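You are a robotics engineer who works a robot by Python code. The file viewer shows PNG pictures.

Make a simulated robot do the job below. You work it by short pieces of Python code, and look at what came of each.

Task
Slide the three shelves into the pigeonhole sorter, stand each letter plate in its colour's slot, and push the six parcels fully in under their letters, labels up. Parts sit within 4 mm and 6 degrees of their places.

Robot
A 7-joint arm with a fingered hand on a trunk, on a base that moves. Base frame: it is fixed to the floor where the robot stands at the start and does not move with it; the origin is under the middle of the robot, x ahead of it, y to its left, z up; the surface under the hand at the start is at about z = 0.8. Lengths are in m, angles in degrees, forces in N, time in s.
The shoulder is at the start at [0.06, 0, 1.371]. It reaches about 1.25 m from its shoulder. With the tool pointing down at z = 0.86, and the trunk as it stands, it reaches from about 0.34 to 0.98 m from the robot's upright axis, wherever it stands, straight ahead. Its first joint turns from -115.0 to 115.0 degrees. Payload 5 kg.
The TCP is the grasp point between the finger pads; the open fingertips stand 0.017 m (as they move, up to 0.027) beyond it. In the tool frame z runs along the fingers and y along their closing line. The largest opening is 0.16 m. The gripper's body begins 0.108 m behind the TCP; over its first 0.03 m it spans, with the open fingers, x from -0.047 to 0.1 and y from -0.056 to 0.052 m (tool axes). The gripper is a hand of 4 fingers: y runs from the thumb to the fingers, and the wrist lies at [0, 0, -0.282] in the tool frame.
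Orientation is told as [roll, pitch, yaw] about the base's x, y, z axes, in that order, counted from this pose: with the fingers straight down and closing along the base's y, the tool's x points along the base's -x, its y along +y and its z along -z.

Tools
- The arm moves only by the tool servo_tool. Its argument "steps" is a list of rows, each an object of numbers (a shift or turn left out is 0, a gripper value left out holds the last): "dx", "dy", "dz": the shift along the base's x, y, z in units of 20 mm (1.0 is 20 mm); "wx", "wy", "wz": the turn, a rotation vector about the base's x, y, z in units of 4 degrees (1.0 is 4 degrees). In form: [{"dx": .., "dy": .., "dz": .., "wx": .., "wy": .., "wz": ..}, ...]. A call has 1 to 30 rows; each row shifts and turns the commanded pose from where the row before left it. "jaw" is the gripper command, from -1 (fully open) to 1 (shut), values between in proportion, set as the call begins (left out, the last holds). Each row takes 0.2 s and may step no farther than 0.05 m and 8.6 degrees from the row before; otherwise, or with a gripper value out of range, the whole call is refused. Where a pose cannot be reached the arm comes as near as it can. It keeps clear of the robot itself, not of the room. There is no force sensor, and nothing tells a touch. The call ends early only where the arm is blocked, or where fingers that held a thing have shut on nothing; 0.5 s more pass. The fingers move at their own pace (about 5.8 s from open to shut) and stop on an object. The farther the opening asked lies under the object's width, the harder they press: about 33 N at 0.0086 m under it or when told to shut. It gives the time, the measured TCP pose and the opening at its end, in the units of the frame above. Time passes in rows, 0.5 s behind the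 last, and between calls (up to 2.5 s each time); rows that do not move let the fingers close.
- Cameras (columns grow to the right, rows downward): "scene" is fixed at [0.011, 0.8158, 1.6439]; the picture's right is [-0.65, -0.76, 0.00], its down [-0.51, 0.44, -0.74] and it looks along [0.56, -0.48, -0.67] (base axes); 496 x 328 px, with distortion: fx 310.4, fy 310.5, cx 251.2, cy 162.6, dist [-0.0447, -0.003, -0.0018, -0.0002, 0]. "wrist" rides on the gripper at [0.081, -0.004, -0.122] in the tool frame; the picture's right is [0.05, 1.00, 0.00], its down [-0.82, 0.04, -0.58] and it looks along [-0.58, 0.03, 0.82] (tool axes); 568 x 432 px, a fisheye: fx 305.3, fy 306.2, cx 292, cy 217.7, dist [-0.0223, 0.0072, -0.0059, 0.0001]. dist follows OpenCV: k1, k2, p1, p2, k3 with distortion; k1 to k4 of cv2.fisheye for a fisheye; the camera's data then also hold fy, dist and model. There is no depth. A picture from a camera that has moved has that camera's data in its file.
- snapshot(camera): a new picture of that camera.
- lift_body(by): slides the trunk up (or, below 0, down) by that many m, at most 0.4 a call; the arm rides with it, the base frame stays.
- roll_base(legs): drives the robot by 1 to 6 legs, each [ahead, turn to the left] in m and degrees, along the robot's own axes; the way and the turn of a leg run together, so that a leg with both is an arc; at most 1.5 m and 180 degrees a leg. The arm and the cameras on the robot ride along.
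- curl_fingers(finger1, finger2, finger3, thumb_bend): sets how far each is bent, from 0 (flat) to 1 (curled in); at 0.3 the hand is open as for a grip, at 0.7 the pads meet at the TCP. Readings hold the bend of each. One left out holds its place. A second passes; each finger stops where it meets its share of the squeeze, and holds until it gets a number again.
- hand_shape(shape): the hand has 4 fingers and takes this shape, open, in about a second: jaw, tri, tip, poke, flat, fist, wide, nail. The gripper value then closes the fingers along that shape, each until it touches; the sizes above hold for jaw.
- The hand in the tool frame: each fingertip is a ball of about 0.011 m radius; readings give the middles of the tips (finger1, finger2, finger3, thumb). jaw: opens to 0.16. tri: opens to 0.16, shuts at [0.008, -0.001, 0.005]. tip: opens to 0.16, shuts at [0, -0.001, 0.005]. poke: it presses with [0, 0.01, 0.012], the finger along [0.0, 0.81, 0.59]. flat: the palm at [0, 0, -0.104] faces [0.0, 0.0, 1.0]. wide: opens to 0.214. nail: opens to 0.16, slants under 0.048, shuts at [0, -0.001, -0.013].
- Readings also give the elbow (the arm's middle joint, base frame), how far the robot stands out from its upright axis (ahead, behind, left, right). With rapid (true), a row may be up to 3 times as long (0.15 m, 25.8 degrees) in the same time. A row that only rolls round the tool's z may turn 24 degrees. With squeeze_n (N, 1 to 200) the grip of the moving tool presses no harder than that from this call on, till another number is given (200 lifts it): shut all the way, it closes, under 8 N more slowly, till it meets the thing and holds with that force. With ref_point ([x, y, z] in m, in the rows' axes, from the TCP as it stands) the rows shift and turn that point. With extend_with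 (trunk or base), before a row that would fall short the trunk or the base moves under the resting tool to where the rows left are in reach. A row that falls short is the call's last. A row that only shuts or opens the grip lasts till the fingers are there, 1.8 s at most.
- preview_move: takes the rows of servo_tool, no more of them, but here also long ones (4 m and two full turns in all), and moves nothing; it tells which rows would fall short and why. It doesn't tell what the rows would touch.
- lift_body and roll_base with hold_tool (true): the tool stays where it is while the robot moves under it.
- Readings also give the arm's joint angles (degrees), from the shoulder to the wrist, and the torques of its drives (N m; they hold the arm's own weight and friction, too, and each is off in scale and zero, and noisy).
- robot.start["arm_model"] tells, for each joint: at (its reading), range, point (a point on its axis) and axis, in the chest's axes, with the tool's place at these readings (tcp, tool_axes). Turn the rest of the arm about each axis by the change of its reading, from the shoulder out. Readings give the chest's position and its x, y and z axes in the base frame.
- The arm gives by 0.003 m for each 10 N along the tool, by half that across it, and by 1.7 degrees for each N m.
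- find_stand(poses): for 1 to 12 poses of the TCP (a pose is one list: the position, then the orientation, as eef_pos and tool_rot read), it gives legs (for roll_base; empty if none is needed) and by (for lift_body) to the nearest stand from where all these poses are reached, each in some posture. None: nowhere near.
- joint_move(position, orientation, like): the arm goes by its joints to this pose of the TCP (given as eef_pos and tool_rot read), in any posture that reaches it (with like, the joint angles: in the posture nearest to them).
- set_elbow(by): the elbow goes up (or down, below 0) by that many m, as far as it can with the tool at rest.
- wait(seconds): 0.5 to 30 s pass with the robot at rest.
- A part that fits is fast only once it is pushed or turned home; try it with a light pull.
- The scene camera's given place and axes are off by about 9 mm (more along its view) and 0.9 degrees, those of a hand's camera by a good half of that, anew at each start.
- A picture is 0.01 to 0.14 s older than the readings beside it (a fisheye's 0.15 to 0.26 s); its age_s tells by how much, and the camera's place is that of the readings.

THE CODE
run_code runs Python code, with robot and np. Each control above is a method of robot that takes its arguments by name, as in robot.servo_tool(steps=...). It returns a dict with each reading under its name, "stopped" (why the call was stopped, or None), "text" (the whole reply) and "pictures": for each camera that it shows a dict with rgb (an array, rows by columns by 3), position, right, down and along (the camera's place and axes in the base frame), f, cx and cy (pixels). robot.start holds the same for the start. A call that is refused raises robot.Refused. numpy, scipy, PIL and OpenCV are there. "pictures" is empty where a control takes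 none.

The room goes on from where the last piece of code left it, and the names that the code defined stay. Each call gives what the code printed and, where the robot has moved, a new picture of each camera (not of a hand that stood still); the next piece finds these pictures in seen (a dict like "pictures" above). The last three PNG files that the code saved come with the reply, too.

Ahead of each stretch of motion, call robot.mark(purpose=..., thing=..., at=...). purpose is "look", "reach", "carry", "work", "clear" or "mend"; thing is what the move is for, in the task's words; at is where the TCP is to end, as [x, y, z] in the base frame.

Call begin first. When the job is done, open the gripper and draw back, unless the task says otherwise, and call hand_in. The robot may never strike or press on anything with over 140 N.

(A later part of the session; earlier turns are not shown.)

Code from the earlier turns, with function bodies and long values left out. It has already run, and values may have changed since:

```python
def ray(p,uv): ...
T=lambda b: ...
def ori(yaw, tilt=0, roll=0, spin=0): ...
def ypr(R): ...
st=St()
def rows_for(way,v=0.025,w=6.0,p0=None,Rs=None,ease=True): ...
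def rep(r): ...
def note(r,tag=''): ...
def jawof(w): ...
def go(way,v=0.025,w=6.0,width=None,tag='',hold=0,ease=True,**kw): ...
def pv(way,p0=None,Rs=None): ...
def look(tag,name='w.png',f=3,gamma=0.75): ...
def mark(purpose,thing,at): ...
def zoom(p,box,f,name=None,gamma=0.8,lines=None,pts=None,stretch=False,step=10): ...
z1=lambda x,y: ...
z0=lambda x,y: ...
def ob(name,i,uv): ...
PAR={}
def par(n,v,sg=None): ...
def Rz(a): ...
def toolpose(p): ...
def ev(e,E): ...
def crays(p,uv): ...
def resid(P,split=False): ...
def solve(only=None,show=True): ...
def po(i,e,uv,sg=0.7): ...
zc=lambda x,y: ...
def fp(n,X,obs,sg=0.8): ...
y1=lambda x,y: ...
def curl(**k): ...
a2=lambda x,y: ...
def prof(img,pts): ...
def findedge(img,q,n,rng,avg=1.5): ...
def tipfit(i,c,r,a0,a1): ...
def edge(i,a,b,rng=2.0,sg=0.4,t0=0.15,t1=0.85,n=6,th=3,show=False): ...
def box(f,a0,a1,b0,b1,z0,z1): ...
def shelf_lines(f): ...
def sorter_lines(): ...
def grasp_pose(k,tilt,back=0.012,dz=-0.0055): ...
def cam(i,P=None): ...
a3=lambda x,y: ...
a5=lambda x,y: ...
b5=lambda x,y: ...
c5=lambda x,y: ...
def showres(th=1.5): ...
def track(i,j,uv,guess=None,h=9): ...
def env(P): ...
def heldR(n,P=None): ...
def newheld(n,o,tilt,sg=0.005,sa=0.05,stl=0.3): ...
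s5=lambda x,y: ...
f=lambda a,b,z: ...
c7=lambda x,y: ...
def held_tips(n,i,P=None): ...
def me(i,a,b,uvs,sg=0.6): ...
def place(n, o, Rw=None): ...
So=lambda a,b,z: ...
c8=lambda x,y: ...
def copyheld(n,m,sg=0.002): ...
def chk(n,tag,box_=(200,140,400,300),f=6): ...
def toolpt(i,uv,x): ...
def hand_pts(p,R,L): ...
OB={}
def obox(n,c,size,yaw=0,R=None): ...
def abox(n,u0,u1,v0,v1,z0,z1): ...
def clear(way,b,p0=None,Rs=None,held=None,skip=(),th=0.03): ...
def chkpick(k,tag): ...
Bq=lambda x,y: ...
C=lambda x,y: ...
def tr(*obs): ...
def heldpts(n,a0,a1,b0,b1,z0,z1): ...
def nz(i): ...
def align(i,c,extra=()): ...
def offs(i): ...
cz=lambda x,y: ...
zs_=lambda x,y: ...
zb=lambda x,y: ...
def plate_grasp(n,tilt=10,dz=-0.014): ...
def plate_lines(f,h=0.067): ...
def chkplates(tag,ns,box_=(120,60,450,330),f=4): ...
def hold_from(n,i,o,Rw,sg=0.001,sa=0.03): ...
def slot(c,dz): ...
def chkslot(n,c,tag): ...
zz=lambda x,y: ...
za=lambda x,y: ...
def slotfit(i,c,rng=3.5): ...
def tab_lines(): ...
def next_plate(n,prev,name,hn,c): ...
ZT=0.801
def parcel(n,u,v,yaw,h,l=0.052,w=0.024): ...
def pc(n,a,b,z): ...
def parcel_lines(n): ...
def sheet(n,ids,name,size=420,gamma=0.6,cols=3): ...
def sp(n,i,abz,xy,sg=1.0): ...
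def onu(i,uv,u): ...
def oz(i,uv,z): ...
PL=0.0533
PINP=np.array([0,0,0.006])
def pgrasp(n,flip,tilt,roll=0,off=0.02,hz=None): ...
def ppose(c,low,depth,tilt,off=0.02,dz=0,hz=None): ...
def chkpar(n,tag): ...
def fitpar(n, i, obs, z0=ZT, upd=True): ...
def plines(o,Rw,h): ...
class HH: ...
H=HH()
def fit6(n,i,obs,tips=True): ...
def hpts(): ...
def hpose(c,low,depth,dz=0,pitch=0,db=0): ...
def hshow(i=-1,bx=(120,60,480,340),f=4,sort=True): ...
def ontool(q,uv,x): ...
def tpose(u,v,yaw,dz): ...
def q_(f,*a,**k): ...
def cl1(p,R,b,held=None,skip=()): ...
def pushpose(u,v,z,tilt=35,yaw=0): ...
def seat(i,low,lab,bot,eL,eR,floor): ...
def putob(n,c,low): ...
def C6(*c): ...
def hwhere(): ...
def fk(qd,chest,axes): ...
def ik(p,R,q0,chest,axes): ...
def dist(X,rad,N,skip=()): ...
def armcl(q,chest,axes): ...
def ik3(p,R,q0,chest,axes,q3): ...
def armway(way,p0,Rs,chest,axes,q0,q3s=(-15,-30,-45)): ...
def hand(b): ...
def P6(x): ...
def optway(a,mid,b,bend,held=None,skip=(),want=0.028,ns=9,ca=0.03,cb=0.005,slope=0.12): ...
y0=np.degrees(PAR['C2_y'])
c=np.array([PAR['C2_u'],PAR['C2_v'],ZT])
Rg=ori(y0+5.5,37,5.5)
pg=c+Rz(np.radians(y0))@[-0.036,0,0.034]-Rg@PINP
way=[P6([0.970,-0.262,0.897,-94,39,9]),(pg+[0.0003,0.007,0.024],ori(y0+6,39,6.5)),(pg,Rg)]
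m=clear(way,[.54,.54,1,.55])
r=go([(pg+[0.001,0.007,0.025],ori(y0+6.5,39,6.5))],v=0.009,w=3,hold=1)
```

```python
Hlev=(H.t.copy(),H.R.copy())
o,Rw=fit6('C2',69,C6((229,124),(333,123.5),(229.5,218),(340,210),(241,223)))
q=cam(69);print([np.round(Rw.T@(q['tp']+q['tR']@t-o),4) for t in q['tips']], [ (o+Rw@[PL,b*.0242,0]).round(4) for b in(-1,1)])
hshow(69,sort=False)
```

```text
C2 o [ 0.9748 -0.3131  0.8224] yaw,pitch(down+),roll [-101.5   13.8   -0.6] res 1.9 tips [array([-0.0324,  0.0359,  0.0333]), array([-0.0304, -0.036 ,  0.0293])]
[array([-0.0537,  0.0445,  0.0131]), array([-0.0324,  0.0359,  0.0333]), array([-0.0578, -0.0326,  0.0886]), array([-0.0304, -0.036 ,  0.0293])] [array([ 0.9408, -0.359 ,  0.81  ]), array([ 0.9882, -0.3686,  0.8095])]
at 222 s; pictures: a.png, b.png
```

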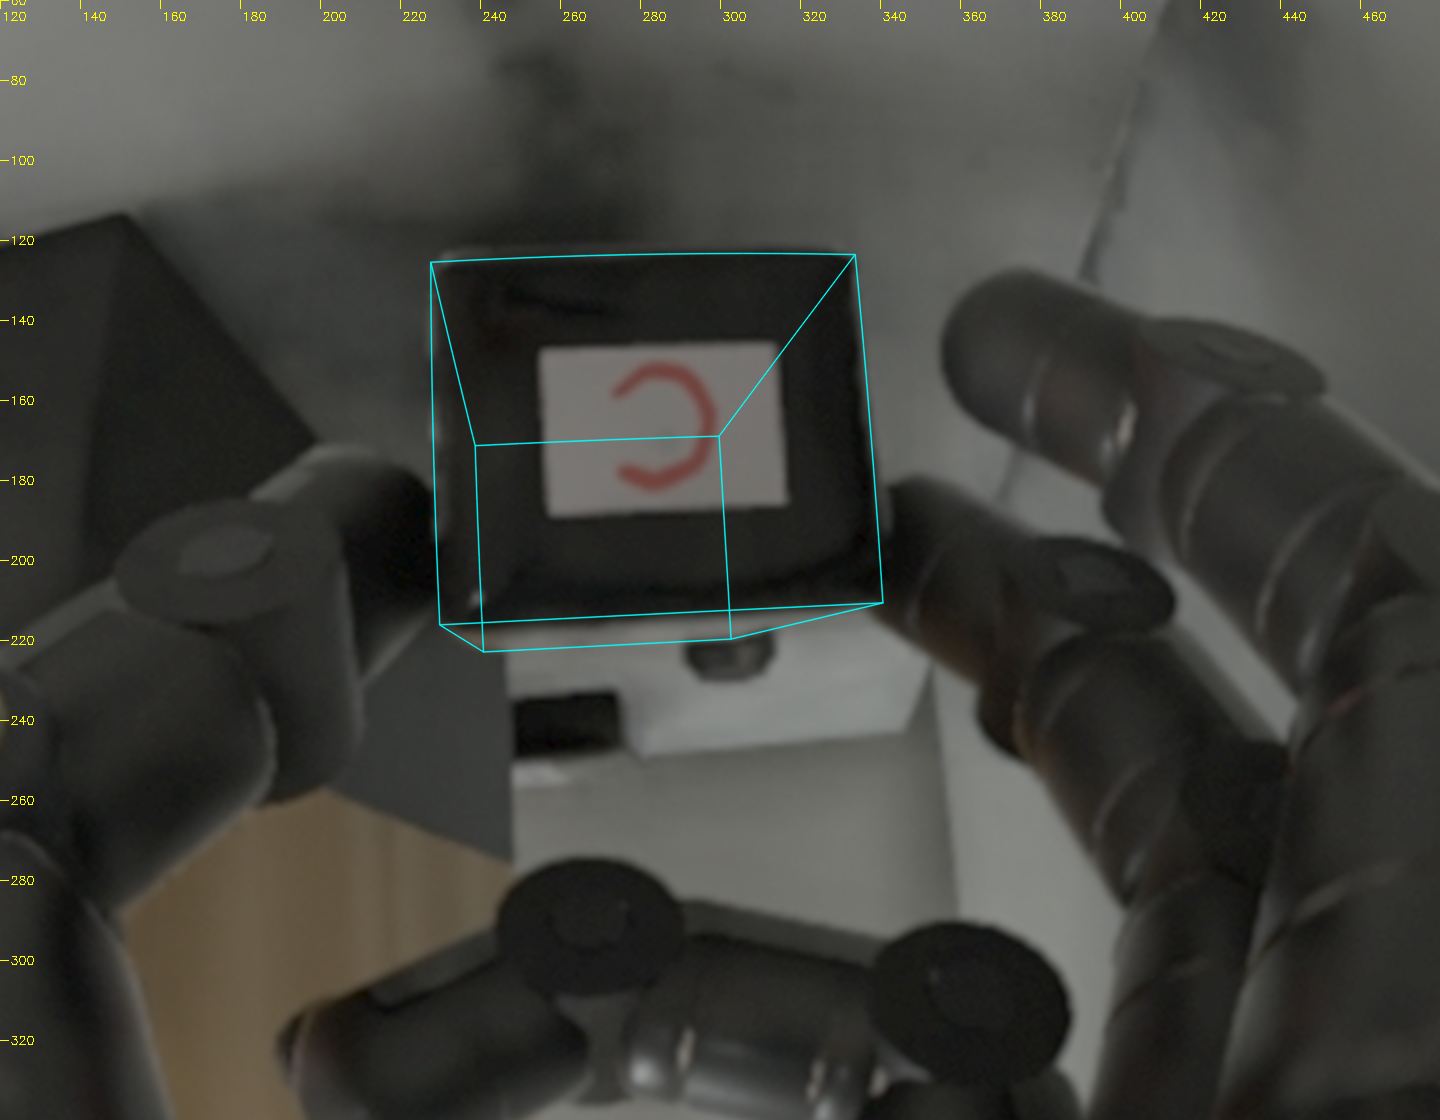

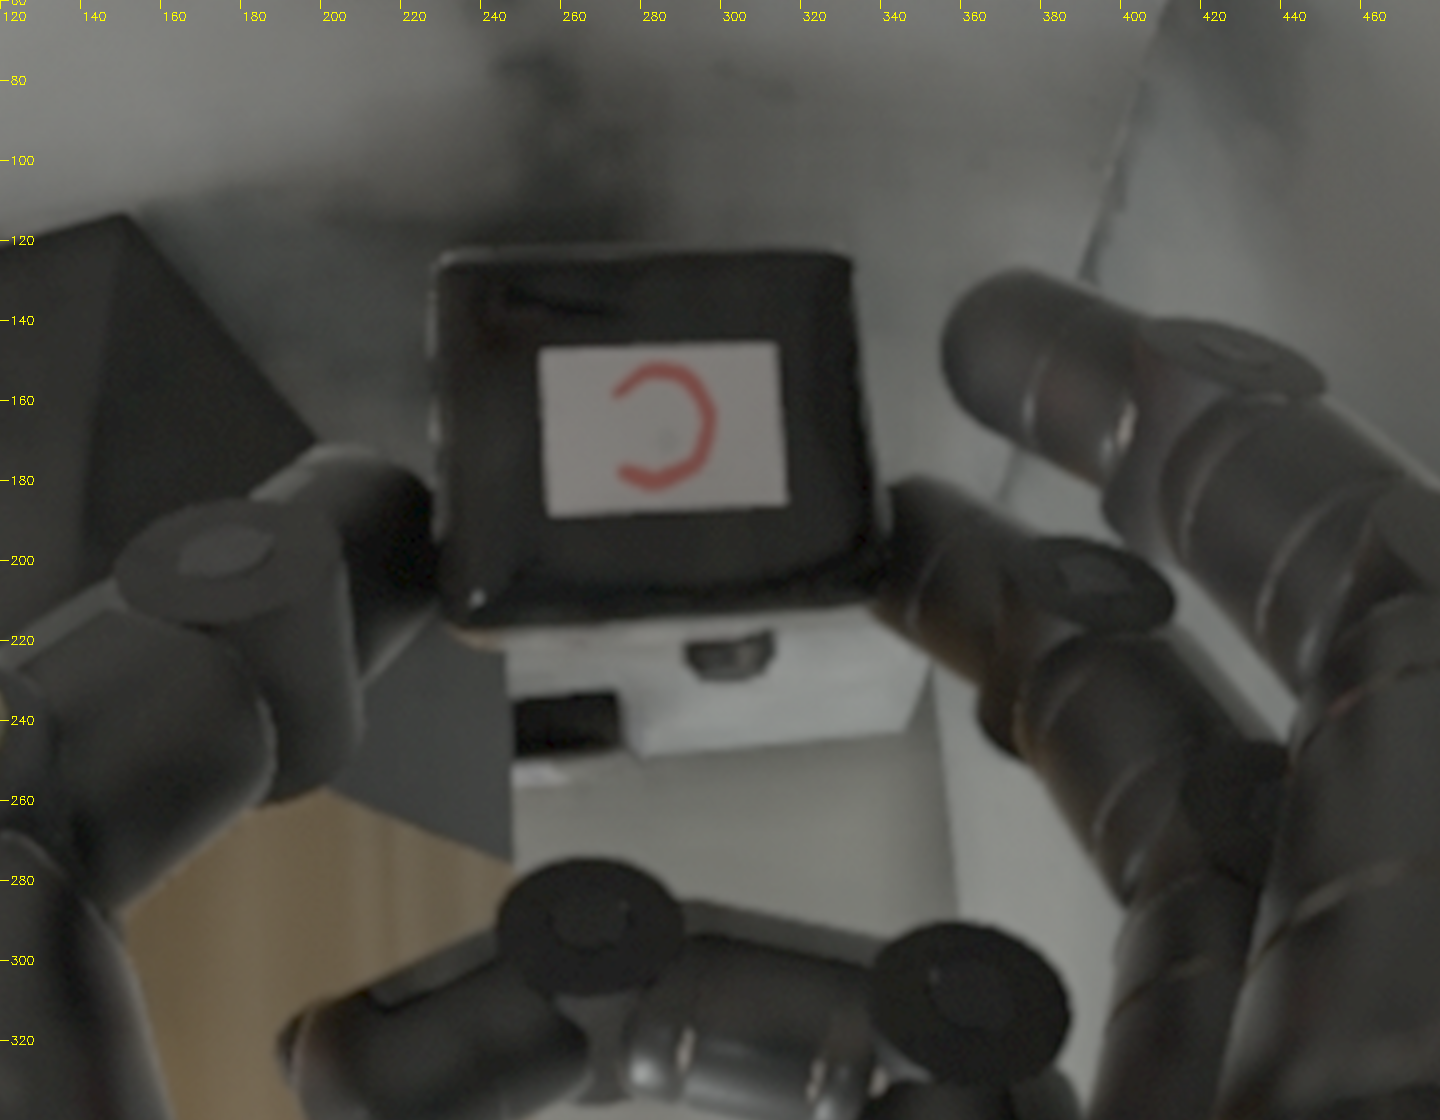

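```python
mark('mend','tall parcel C',st.p)
curl(finger1=0.615,thumb_bend=0.595)
look('C2 three tips',None);hshow(sort=False)
```

```text
t 223.0 stop None | p [ 0.9804 -0.288   0.8647] ypr [-97.7  39.    6.2] | err mm [-0.1 -1.8 -0.1] deg [ 0.1  0.3 -0.1] | w 0.0623 q [-60.0, 85.9, -26.5, 53.1, -16.2, 50.1, 31.0]
  tips [[0.0305, 0.0312, 0.0073], [0.0002, 0.0322, 0.0083], [-0.0299, -0.0252, -0.0532], [-0.0002, -0.0404, 0.0042]] bend [0.6, 0.59, 1.0, 0.56]
pic 70 C2 three tips
at 223 s; pictures: scene, wrist, a.png, b.png
```

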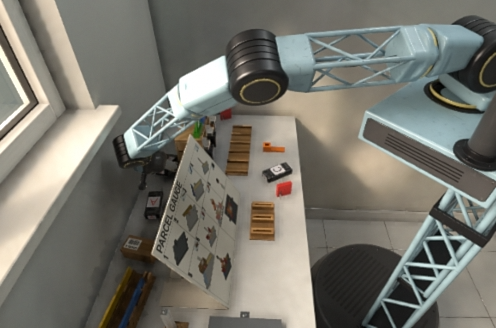

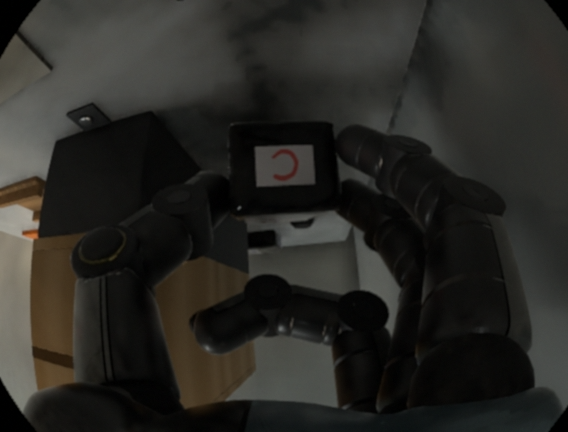

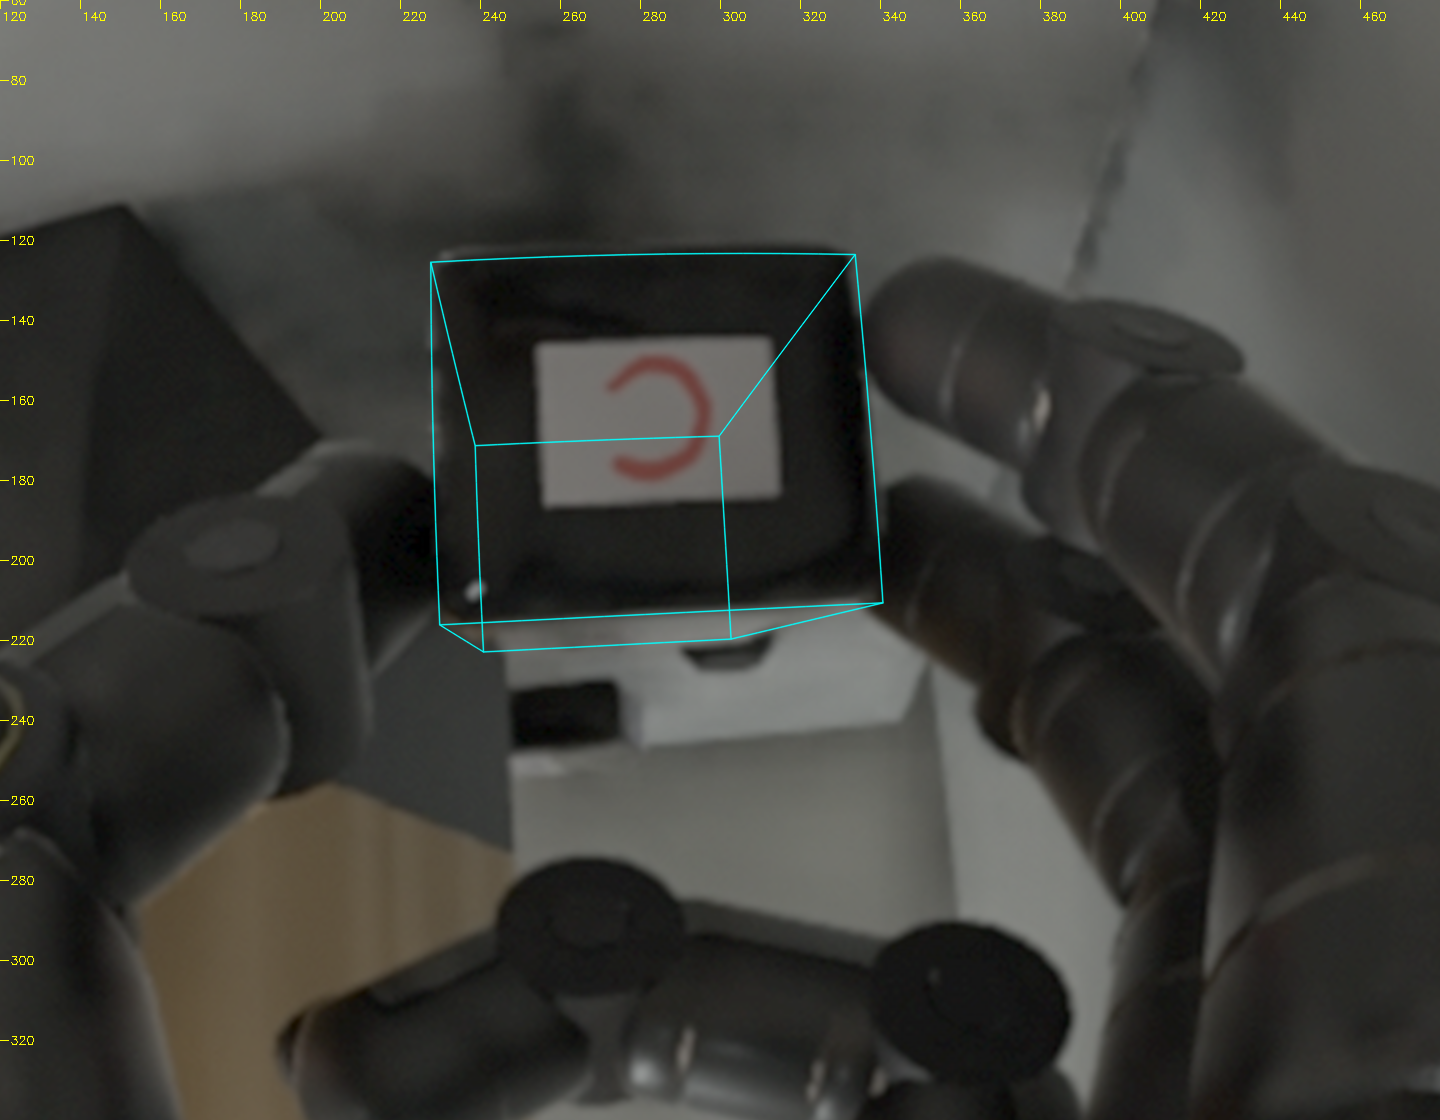

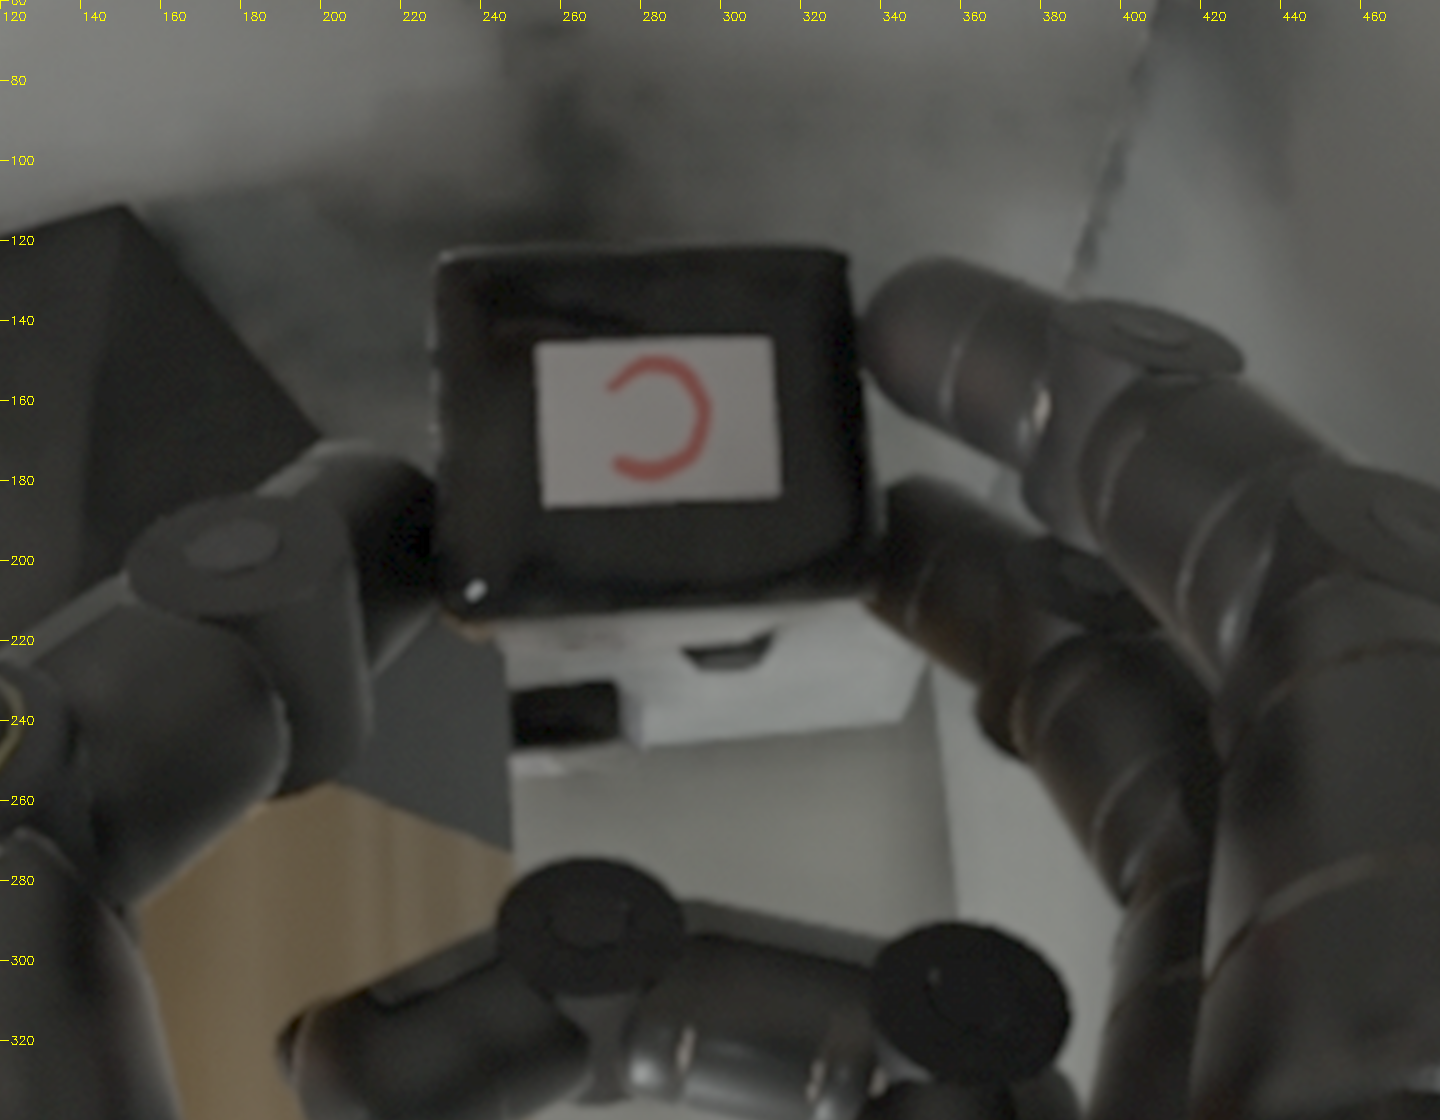

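```python
fit6('C2',70,C6((228.5,123),(331.5,122),(229,215.5),(338.5,207.5),(241,224),(303,221)))
A0=np.r_[st.p,ypr(st.R)]
W=optway(A0,[[0.972,-0.255,0.905,-92,40,9],[0.965,-0.235,1.0,-86,40,8],[0.925,-0.26,1.115,-78,44,5]],[0.80,-0.36,1.15,-55,48,5],[.6,.585,1,.57],held=hpts(),skip=('table',),ca=0.01,cb=0.03)
way=[P6(w) for w in W[1:]]
m=clear(way,[.6,.585,1,.57],held=hpts(),skip=('table',));r=st.last;armway(way,st.p,st.R,r['chest position'],r['chest axes'],r['joint angles'],(-20,-30))
if m>0.006:
    mark('carry','tall parcel C',hpose(-1,True,0.068,0.002)[0])
    r=go(way[:1],v=0.012,w=3,hold=1);print(r['fingertips'],r['bend'])
    look('lifted C2',None);hshow(sort=False)
```

```text
C2 o [ 0.9742 -0.3146  0.8214] yaw,pitch(down+),roll [-101.3   12.7   -0.5] res 1.9 tips [array([-0.0337,  0.0333,  0.0342]), array([-0.0305, -0.0392,  0.0297])]
[[0.981, -0.286, 0.865, -97.62, 39.0, 6.5], [0.975, -0.253, 0.926, -89.124, 41.031, 10.912], [0.969, -0.229, 1.022, -81.0, 42.546, 12.082], [0.908, -0.279, 1.109, -71.245, 44.73, 7.376], [0.8, -0.36, 1.15, -55.0, 48.0, 5.0]]
clear: div3-th.1.5 13@0%, back-th.1.5 13@0%, plinth-th.1.8 13@0%, sill-wrist 13@6%, wallB-f1.1.0 18@0%, top-held 26@50%, qA-held 27@77%, board-th.1.0 27@50%, qB-held 30@83%
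 arm q3 -20 ikerr 0.0 sill-wr 13@9%, wallB-wr 38@0%, board-fore 53@0%, board-wr 58@18% q [ -57.   38.  -20.  122. -119.   25.   80.] minq4 53.0 q5 -119.0 -25.0
 arm q3 -30 ikerr 0.0 sill-wr 14@9%, wallB-wr 40@0%, board-fore 49@0%, board-wr 60@18% q [ -65.   40.  -30.  122. -124.   20.   88.] minq4 53.0 q5 -124.0 -11.0
t 225.0 stop None | p [ 0.9771 -0.2538  0.9241] ypr [-89.1  41.3  10.6] | err mm [ 1.9 -1.2 -2.3] deg [-0.2  0.3 -0. ] | w 0.0613 q [-68.1, 77.8, -30.7, 69.0, -20.3, 38.0, 33.8]
[[0.0301, 0.0338, 0.008], [-0.0002, 0.0358, 0.0101], [-0.0299, -0.0252, -0.0532], [-0.0003, -0.0364, 0.0044]] [0.58, 0.57, 1.0, 0.58]
pic 71 lifted C2
at 225 s; pictures: scene, wrist, a.png, b.png
```

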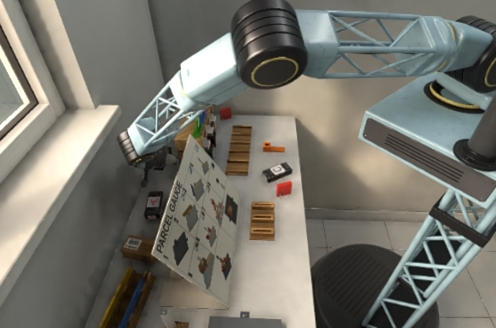

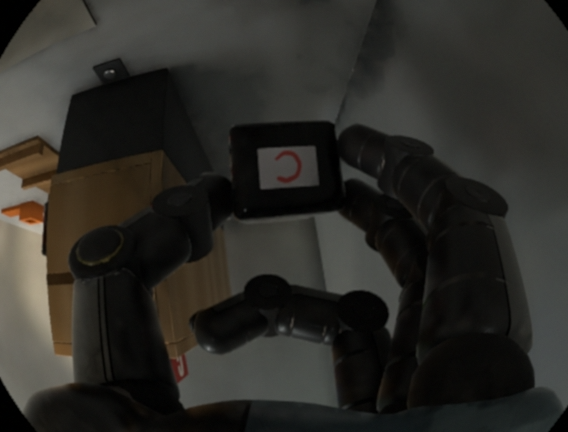

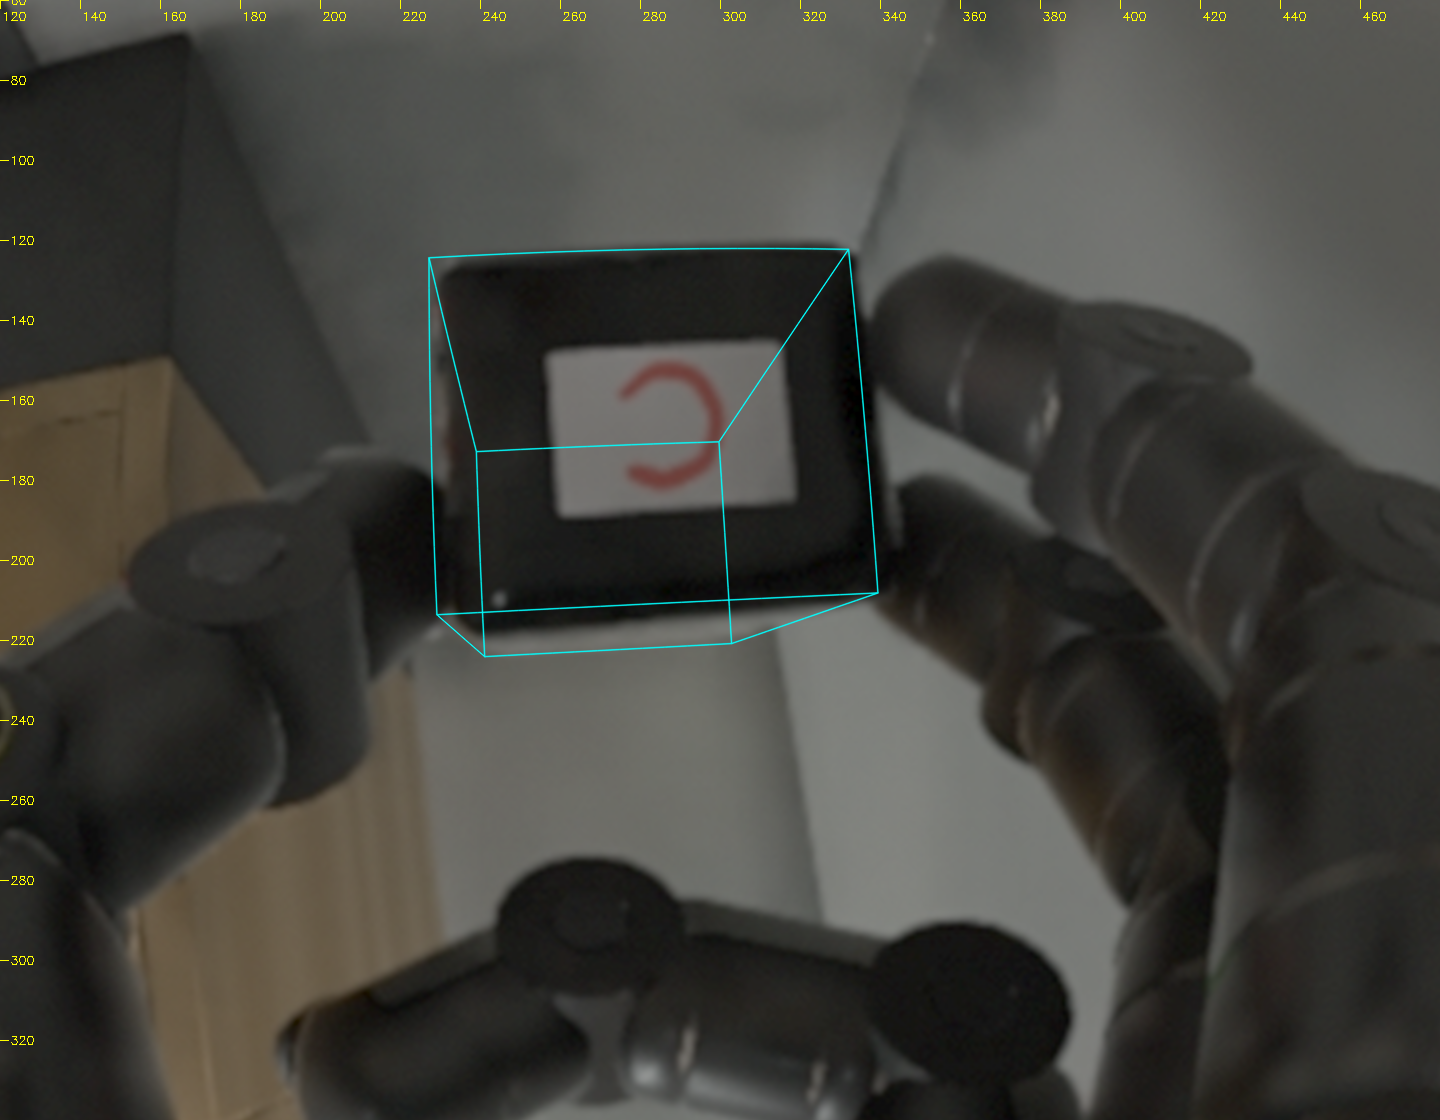

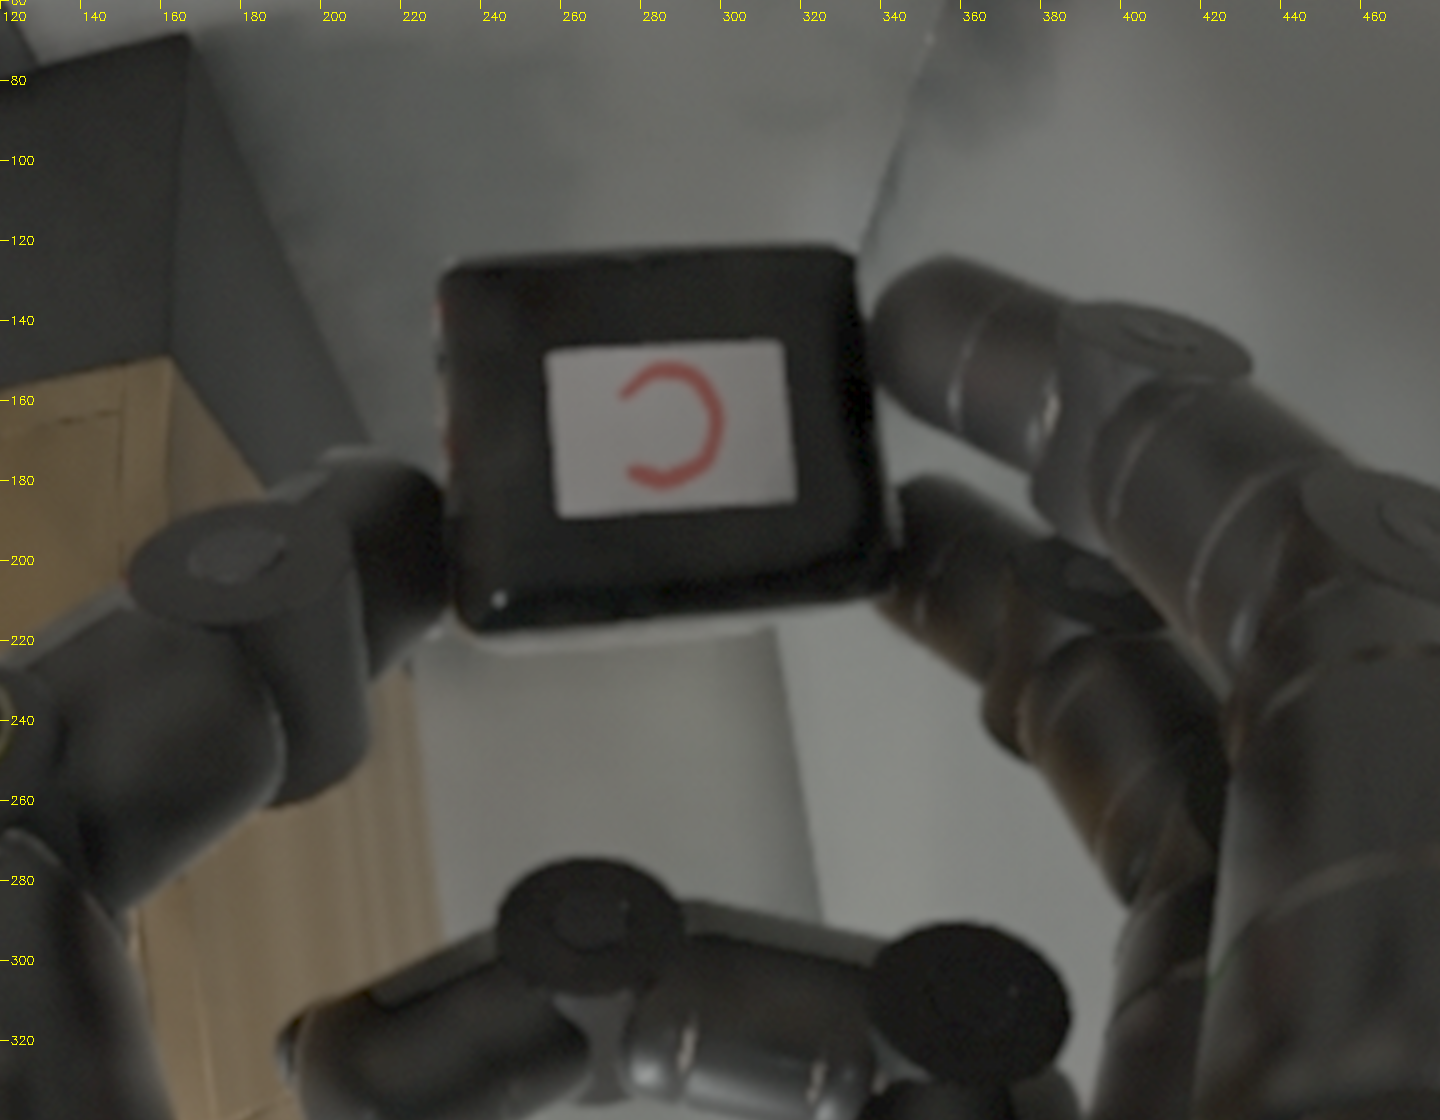

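```python
def labpts(i,Ht,HR,uvs,h):
    q=cam(i);o=q['tp']+q['tR']@Ht;Rw=q['tR']@HR;out=[]
    for uv in uvs:
        a=Rw.T@(T(q['position'])-o);d=Rw.T@T(ray(q,np.array(uv,float)));x=a+d*(-PL-0.001-a[0])/d[0];out.append((x[0]/PL,x[1]/0.0242,x[2]/h))
    return out
LP=labpts(68,*Hlev,[(254,140.7),(310.3,140.7),(256,177),(315,176)],H.h);print(np.round(LP,2))
fit6('C2',71,C6((229.5,125),(334,121),(232.5,219.5),(342,208),(242,223.5),(304,218))+list(zip(LP,[(256,148),(315.3,144.7),(259.3,189.5),(319,185)])))
a=hpose(-1,True,-0.027,0.008);print(a[0],ypr(a[1]))
way=[P6([0.969,-0.229,1.025,-81,41,11]),P6([0.905,-0.275,1.12,-71,37,6]),P6([0.79,-0.36,1.155,-50,33,4]),P6([0.70,-0.44,1.08,-22,40,4]),(a[0]+[-0.018,0.005,0.05],ori(-3,49,5)),a]
m=clear(way,[.59,.575,1,.58],held=hpts())
def simq(way):
    r=st.last;q=np.array(r['joint angles']);_,pp,RR=rows_for(way,0.025,6,None,None,False);best=(9,)
    for k,(p_,R_) in enumerate(zip(pp,RR)):
        q,e=ik(p_,R_,q,r['chest position'],r['chest axes']);best=min(best,armcl(q,r['chest position'],r['chest axes'])[0][0]+(k,))
        if k%4==0 or k==len(pp)-1: print('  ',k,q.round(0),round(e,1))
    print(best)
simq(way);pv(way+[hpose(-1,True,0.068,0.002)])
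```

```text
[[-1.02 -0.52  0.26]
 [-1.02  0.57  0.26]
 [-1.02 -0.49  0.72]
 [-1.02  0.58  0.72]]
C2 o [ 0.9782 -0.2819  0.8829] yaw,pitch(down+),roll [-92.4  12.1   2.5] res 1.8 tips [array([-0.0317,  0.0359,  0.0339]), array([-0.0293, -0.0363,  0.0284])]
[ 0.6992 -0.4822  0.9238] [ 5.4336 53.2293  7.174 ]
clear: qB-held 5@62%, tab3-held 12@100%, div3-th.3.0 23@0%, back-th.3.0 23@0%, qC-held 23@61%, sill-wrist 23@0%, top-held 27@21%, plinth-held 28@100%, div0-held 28@100%, div1-held 29@100%, qA-held 29@42%, shelves-held 29@99%
   0 [-68.  78. -31.  69. -20.  38.  34.] 0.0
   4 [-71.  66. -30.  81. -27.  33.  31.] 0.0
   8 [-70.  54. -31.  94. -28.  25.  18.] 0.0
   12 [-68.  44. -33. 109. -30.  12.   2.] 0.0
   16 [-60.  36. -33. 122. -28.  -4. -22.] 0.0
   20 [-52.  43. -38. 131. -38. -35. -36.] 0.0
   24 [-44.  61. -42. 128. -42. -66. -47.] 0.0
   28 [-38.  80. -44. 115. -44. -88. -52.] 0.0
(0.0262, 'sill-wr', 0)
every row is in reach
fingertips at the last pose, as now bent (base frame): [[0.86, 0.258, 0.894], [0.873, 0.273, 0.917], [0.907, 0.205, 0.97], [0.927, 0.224, 0.911]]
at 225 s; pictures: scene, wrist
```

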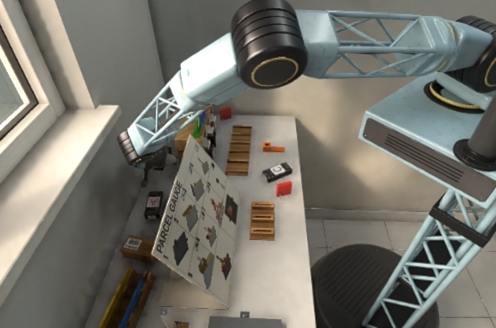

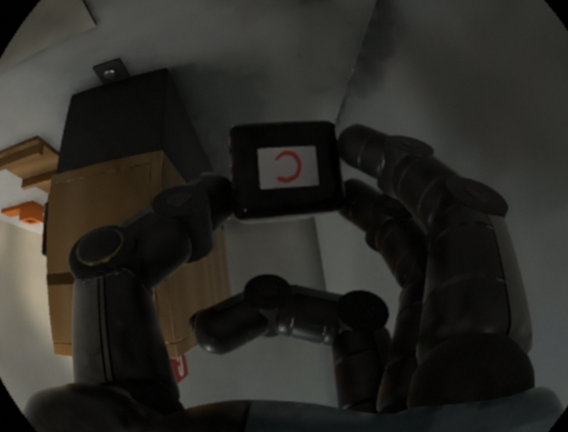

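```python
way=[P6([0.969,-0.229,1.025,-81,41,11]),P6([0.905,-0.272,1.135,-71,37,6]),P6([0.765,-0.36,1.165,-48,33,4]),P6([0.685,-0.44,1.085,-22,40,4]),(a[0]+[-0.018,0.005,0.05],ori(-2,49,6)),a]
clear(way[:-1],[.59,.575,1,.58],held=hpts())
m=clear(way,[.59,.575,1,.58],held=hpts());simq(way)
if m>0.011:
    print(len(rows_for(way,0.028,7)[0]))
    r=go(way,v=0.028,w=7,hold=1);print(r['fingertips'],r['bend'],r['joint torques'])
    look('C2 at cell',None);hshow()
```

```text
clear: div3-th.3.0 23@0%, back-th.3.0 23@0%, sill-wrist 23@0%, qB-held 26@67%, top-th.nail 27@10%, tab3-held 29@98%
clear: tab3-held 12@100%, div3-th.3.0 23@0%, back-th.3.0 23@0%, sill-wrist 23@0%, qB-held 26@62%, top-th.nail 27@10%, plinth-held 28@100%, div0-held 28@100%, div1-held 29@100%, shelves-held 29@99%
   0 [-68.  78. -31.  69. -20.  38.  34.] 0.0
   4 [-71.  66. -30.  81. -27.  33.  31.] 0.0
   8 [-71.  54. -31.  94. -28.  26.  18.] 0.0
   12 [-69.  43. -33. 108. -32.  15.   5.] 0.0
   16 [-63.  34. -34. 122. -33.   0. -15.] 0.0
   20 [-55.  40. -39. 131. -37. -29. -32.] 0.0
   24 [-47.  57. -44. 131. -43. -62. -43.] 0.0
   28 [-40.  77. -45. 119. -43. -86. -50.] 0.0
   29 [-39.  81. -45. 115. -43. -89. -50.] 0.0
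(0.0262, 'sill-wr', 0)
27
t 230.9 stop None | p [ 0.6988 -0.4829  0.9233] ypr [ 5.1 53.1  7.4] | err mm [-0.4 -0.7 -0.5] deg [ 0.2  0.1 -0.3] | w 0.0613 q [-35.9, 78.0, -41.7, 114.9, -45.2, -86.1, -53.0]
[[0.0301, 0.0338, 0.008], [-0.0002, 0.0358, 0.0101], [-0.0299, -0.0252, -0.0532], [-0.0003, -0.0364, 0.0044]] [0.58, 0.57, 1.0, 0.58] [0.12, -49.4, -12.63, 0.06, 0.89, -1.82, 0.31]
pic 72 C2 at cell
at 231 s; pictures: scene, wrist, a.png, b.png
```

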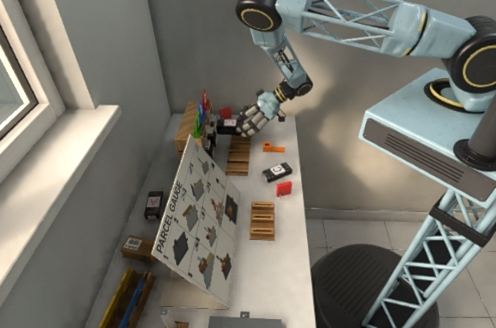

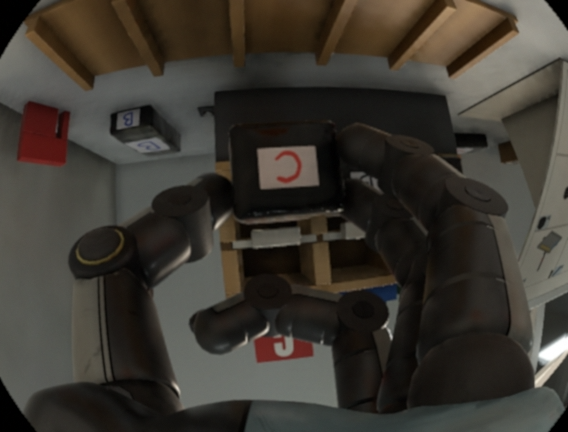

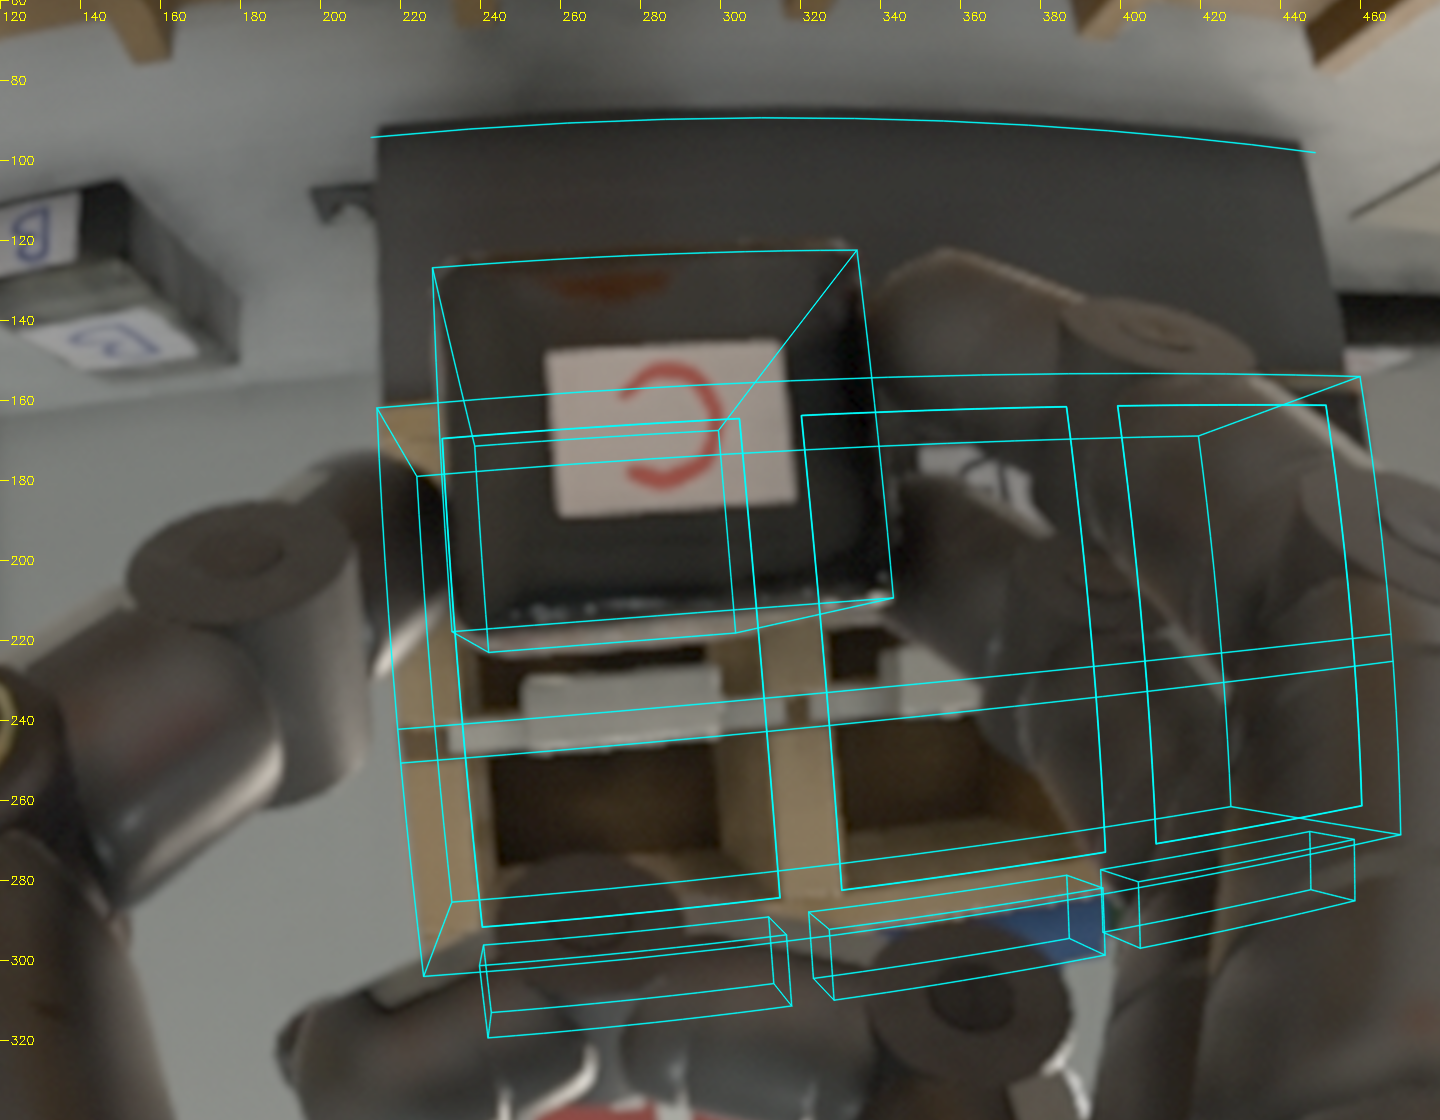

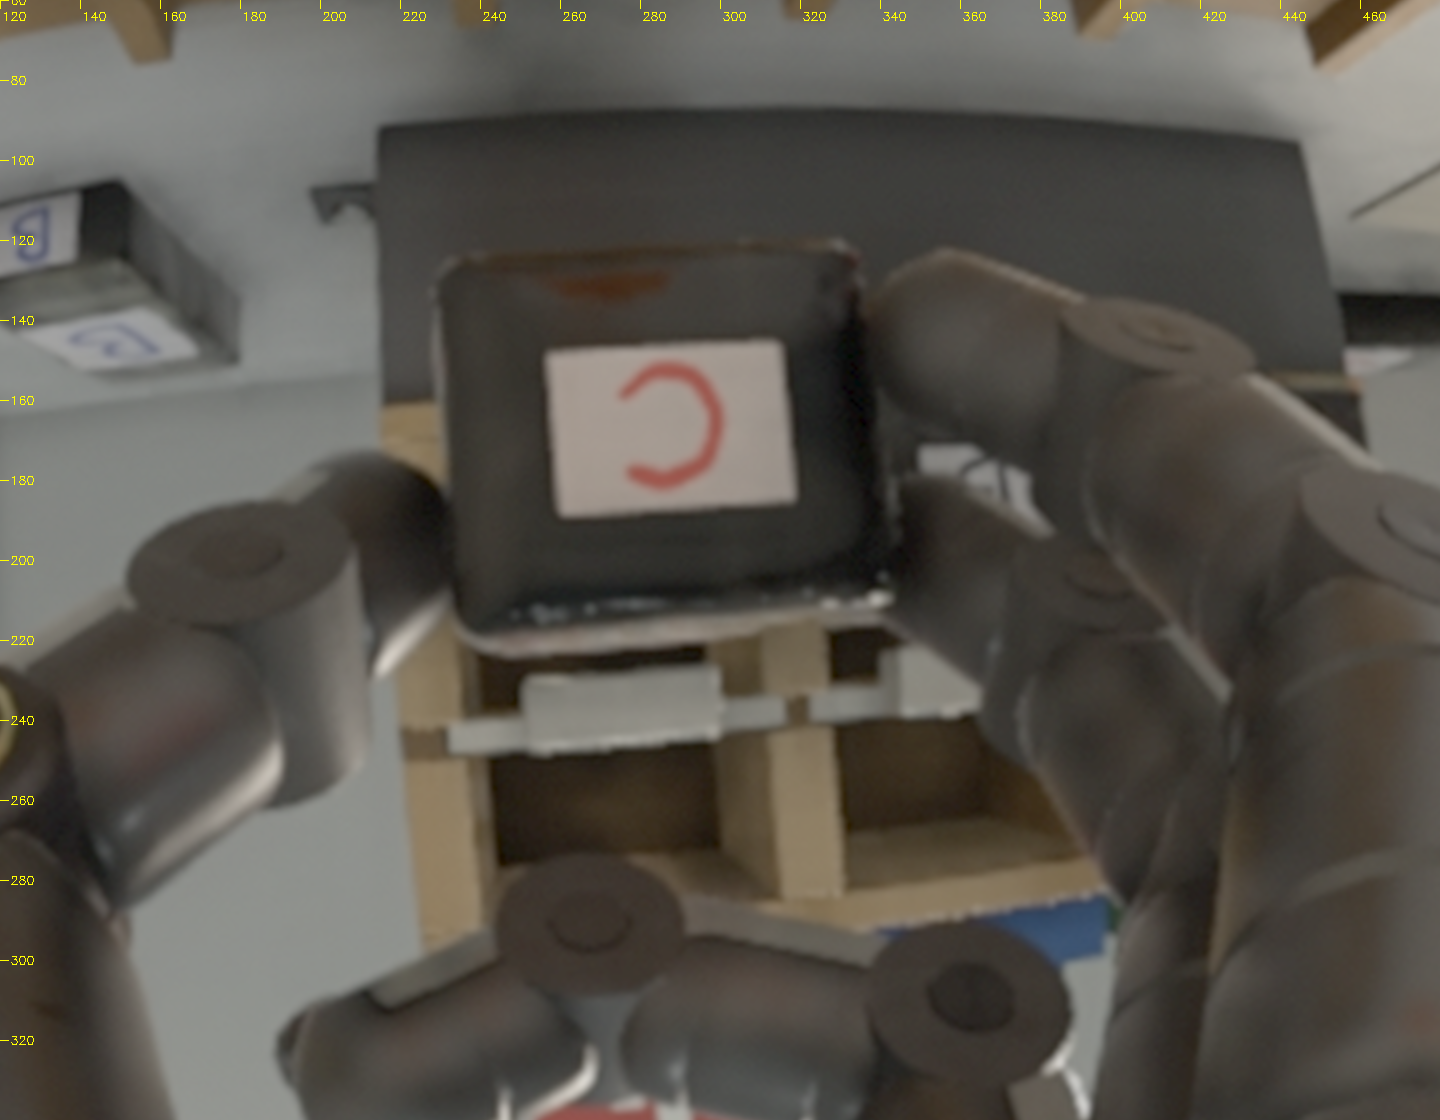

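```python
b0=hpose(-1,True,-0.015,0.0055,db=0.0008);b1=hpose(-1,True,0.061,0.004,db=0.0008);b2=hpose(-1,True,0.0645,0.0003,db=0.0008)
clear([b0,b1,b2],[.59,.575,1,.58],th=0.015)
r=go([b0,b1],v=0.012);print(r['fingertips'],r['bend'],r['joint torques'])
r=go([b2],v=0.003,hold=1,squeeze_n=6);print(r['fingertips'],r['bend'],r['joint torques'])
look('C2 part in',None);hshow();hwhere()
```

```text
clear: div0-th.nail 2@100%, B1-f2.2.5 4@100%, div1-f2.nail 7@100%, tab3-f3.2.0 11@100%, tab2-f2.2.2 15@100%
t 233.1 stop None | p [ 0.7879 -0.4816  0.9184] ypr [ 5.  53.1  7.3] | err mm [ 0.7 -0.2 -1.4] deg [ 0.1  0.1 -0.5] | w 0.0613 q [-38.3, 77.6, -40.3, 106.1, -44.0, -77.6, -46.3]
[[0.0301, 0.0338, 0.008], [-0.0002, 0.0358, 0.0101], [-0.0299, -0.0252, -0.0532], [-0.0003, -0.0364, 0.0044]] [0.58, 0.57, 1.0, 0.58] [0.43, -51.38, -11.93, -2.31, 0.92, -1.94, 0.25]
t 234.0 stop None | p [ 0.7914 -0.4811  0.9181] ypr [ 5.1 53.2  7.4] | err mm [0.7 0.3 2. ] deg [ 0.2  0.  -0.3] | w 0.0626 q [-38.3, 77.7, -40.2, 105.6, -43.9, -77.4, -46.3]
[[0.0305, 0.0357, 0.0085], [0.0002, 0.037, 0.01], [-0.0299, -0.0252, -0.0532], [-0.0003, -0.0364, 0.0044]] [0.57, 0.56, 1.0, 0.58] [0.72, -48.94, -10.63, -2.36, 0.56, -1.18, 0.33]
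pic 73 C2 part in
parcel [ 0.8273 -0.4805  0.8836] [-0.2482  0.0349  0.1502] tips [array([ 0.7954, -0.4434,  0.9176]), array([ 0.7978, -0.5168,  0.912 ])]
at 234 s; pictures: scene, wrist, a.png, b.png
```

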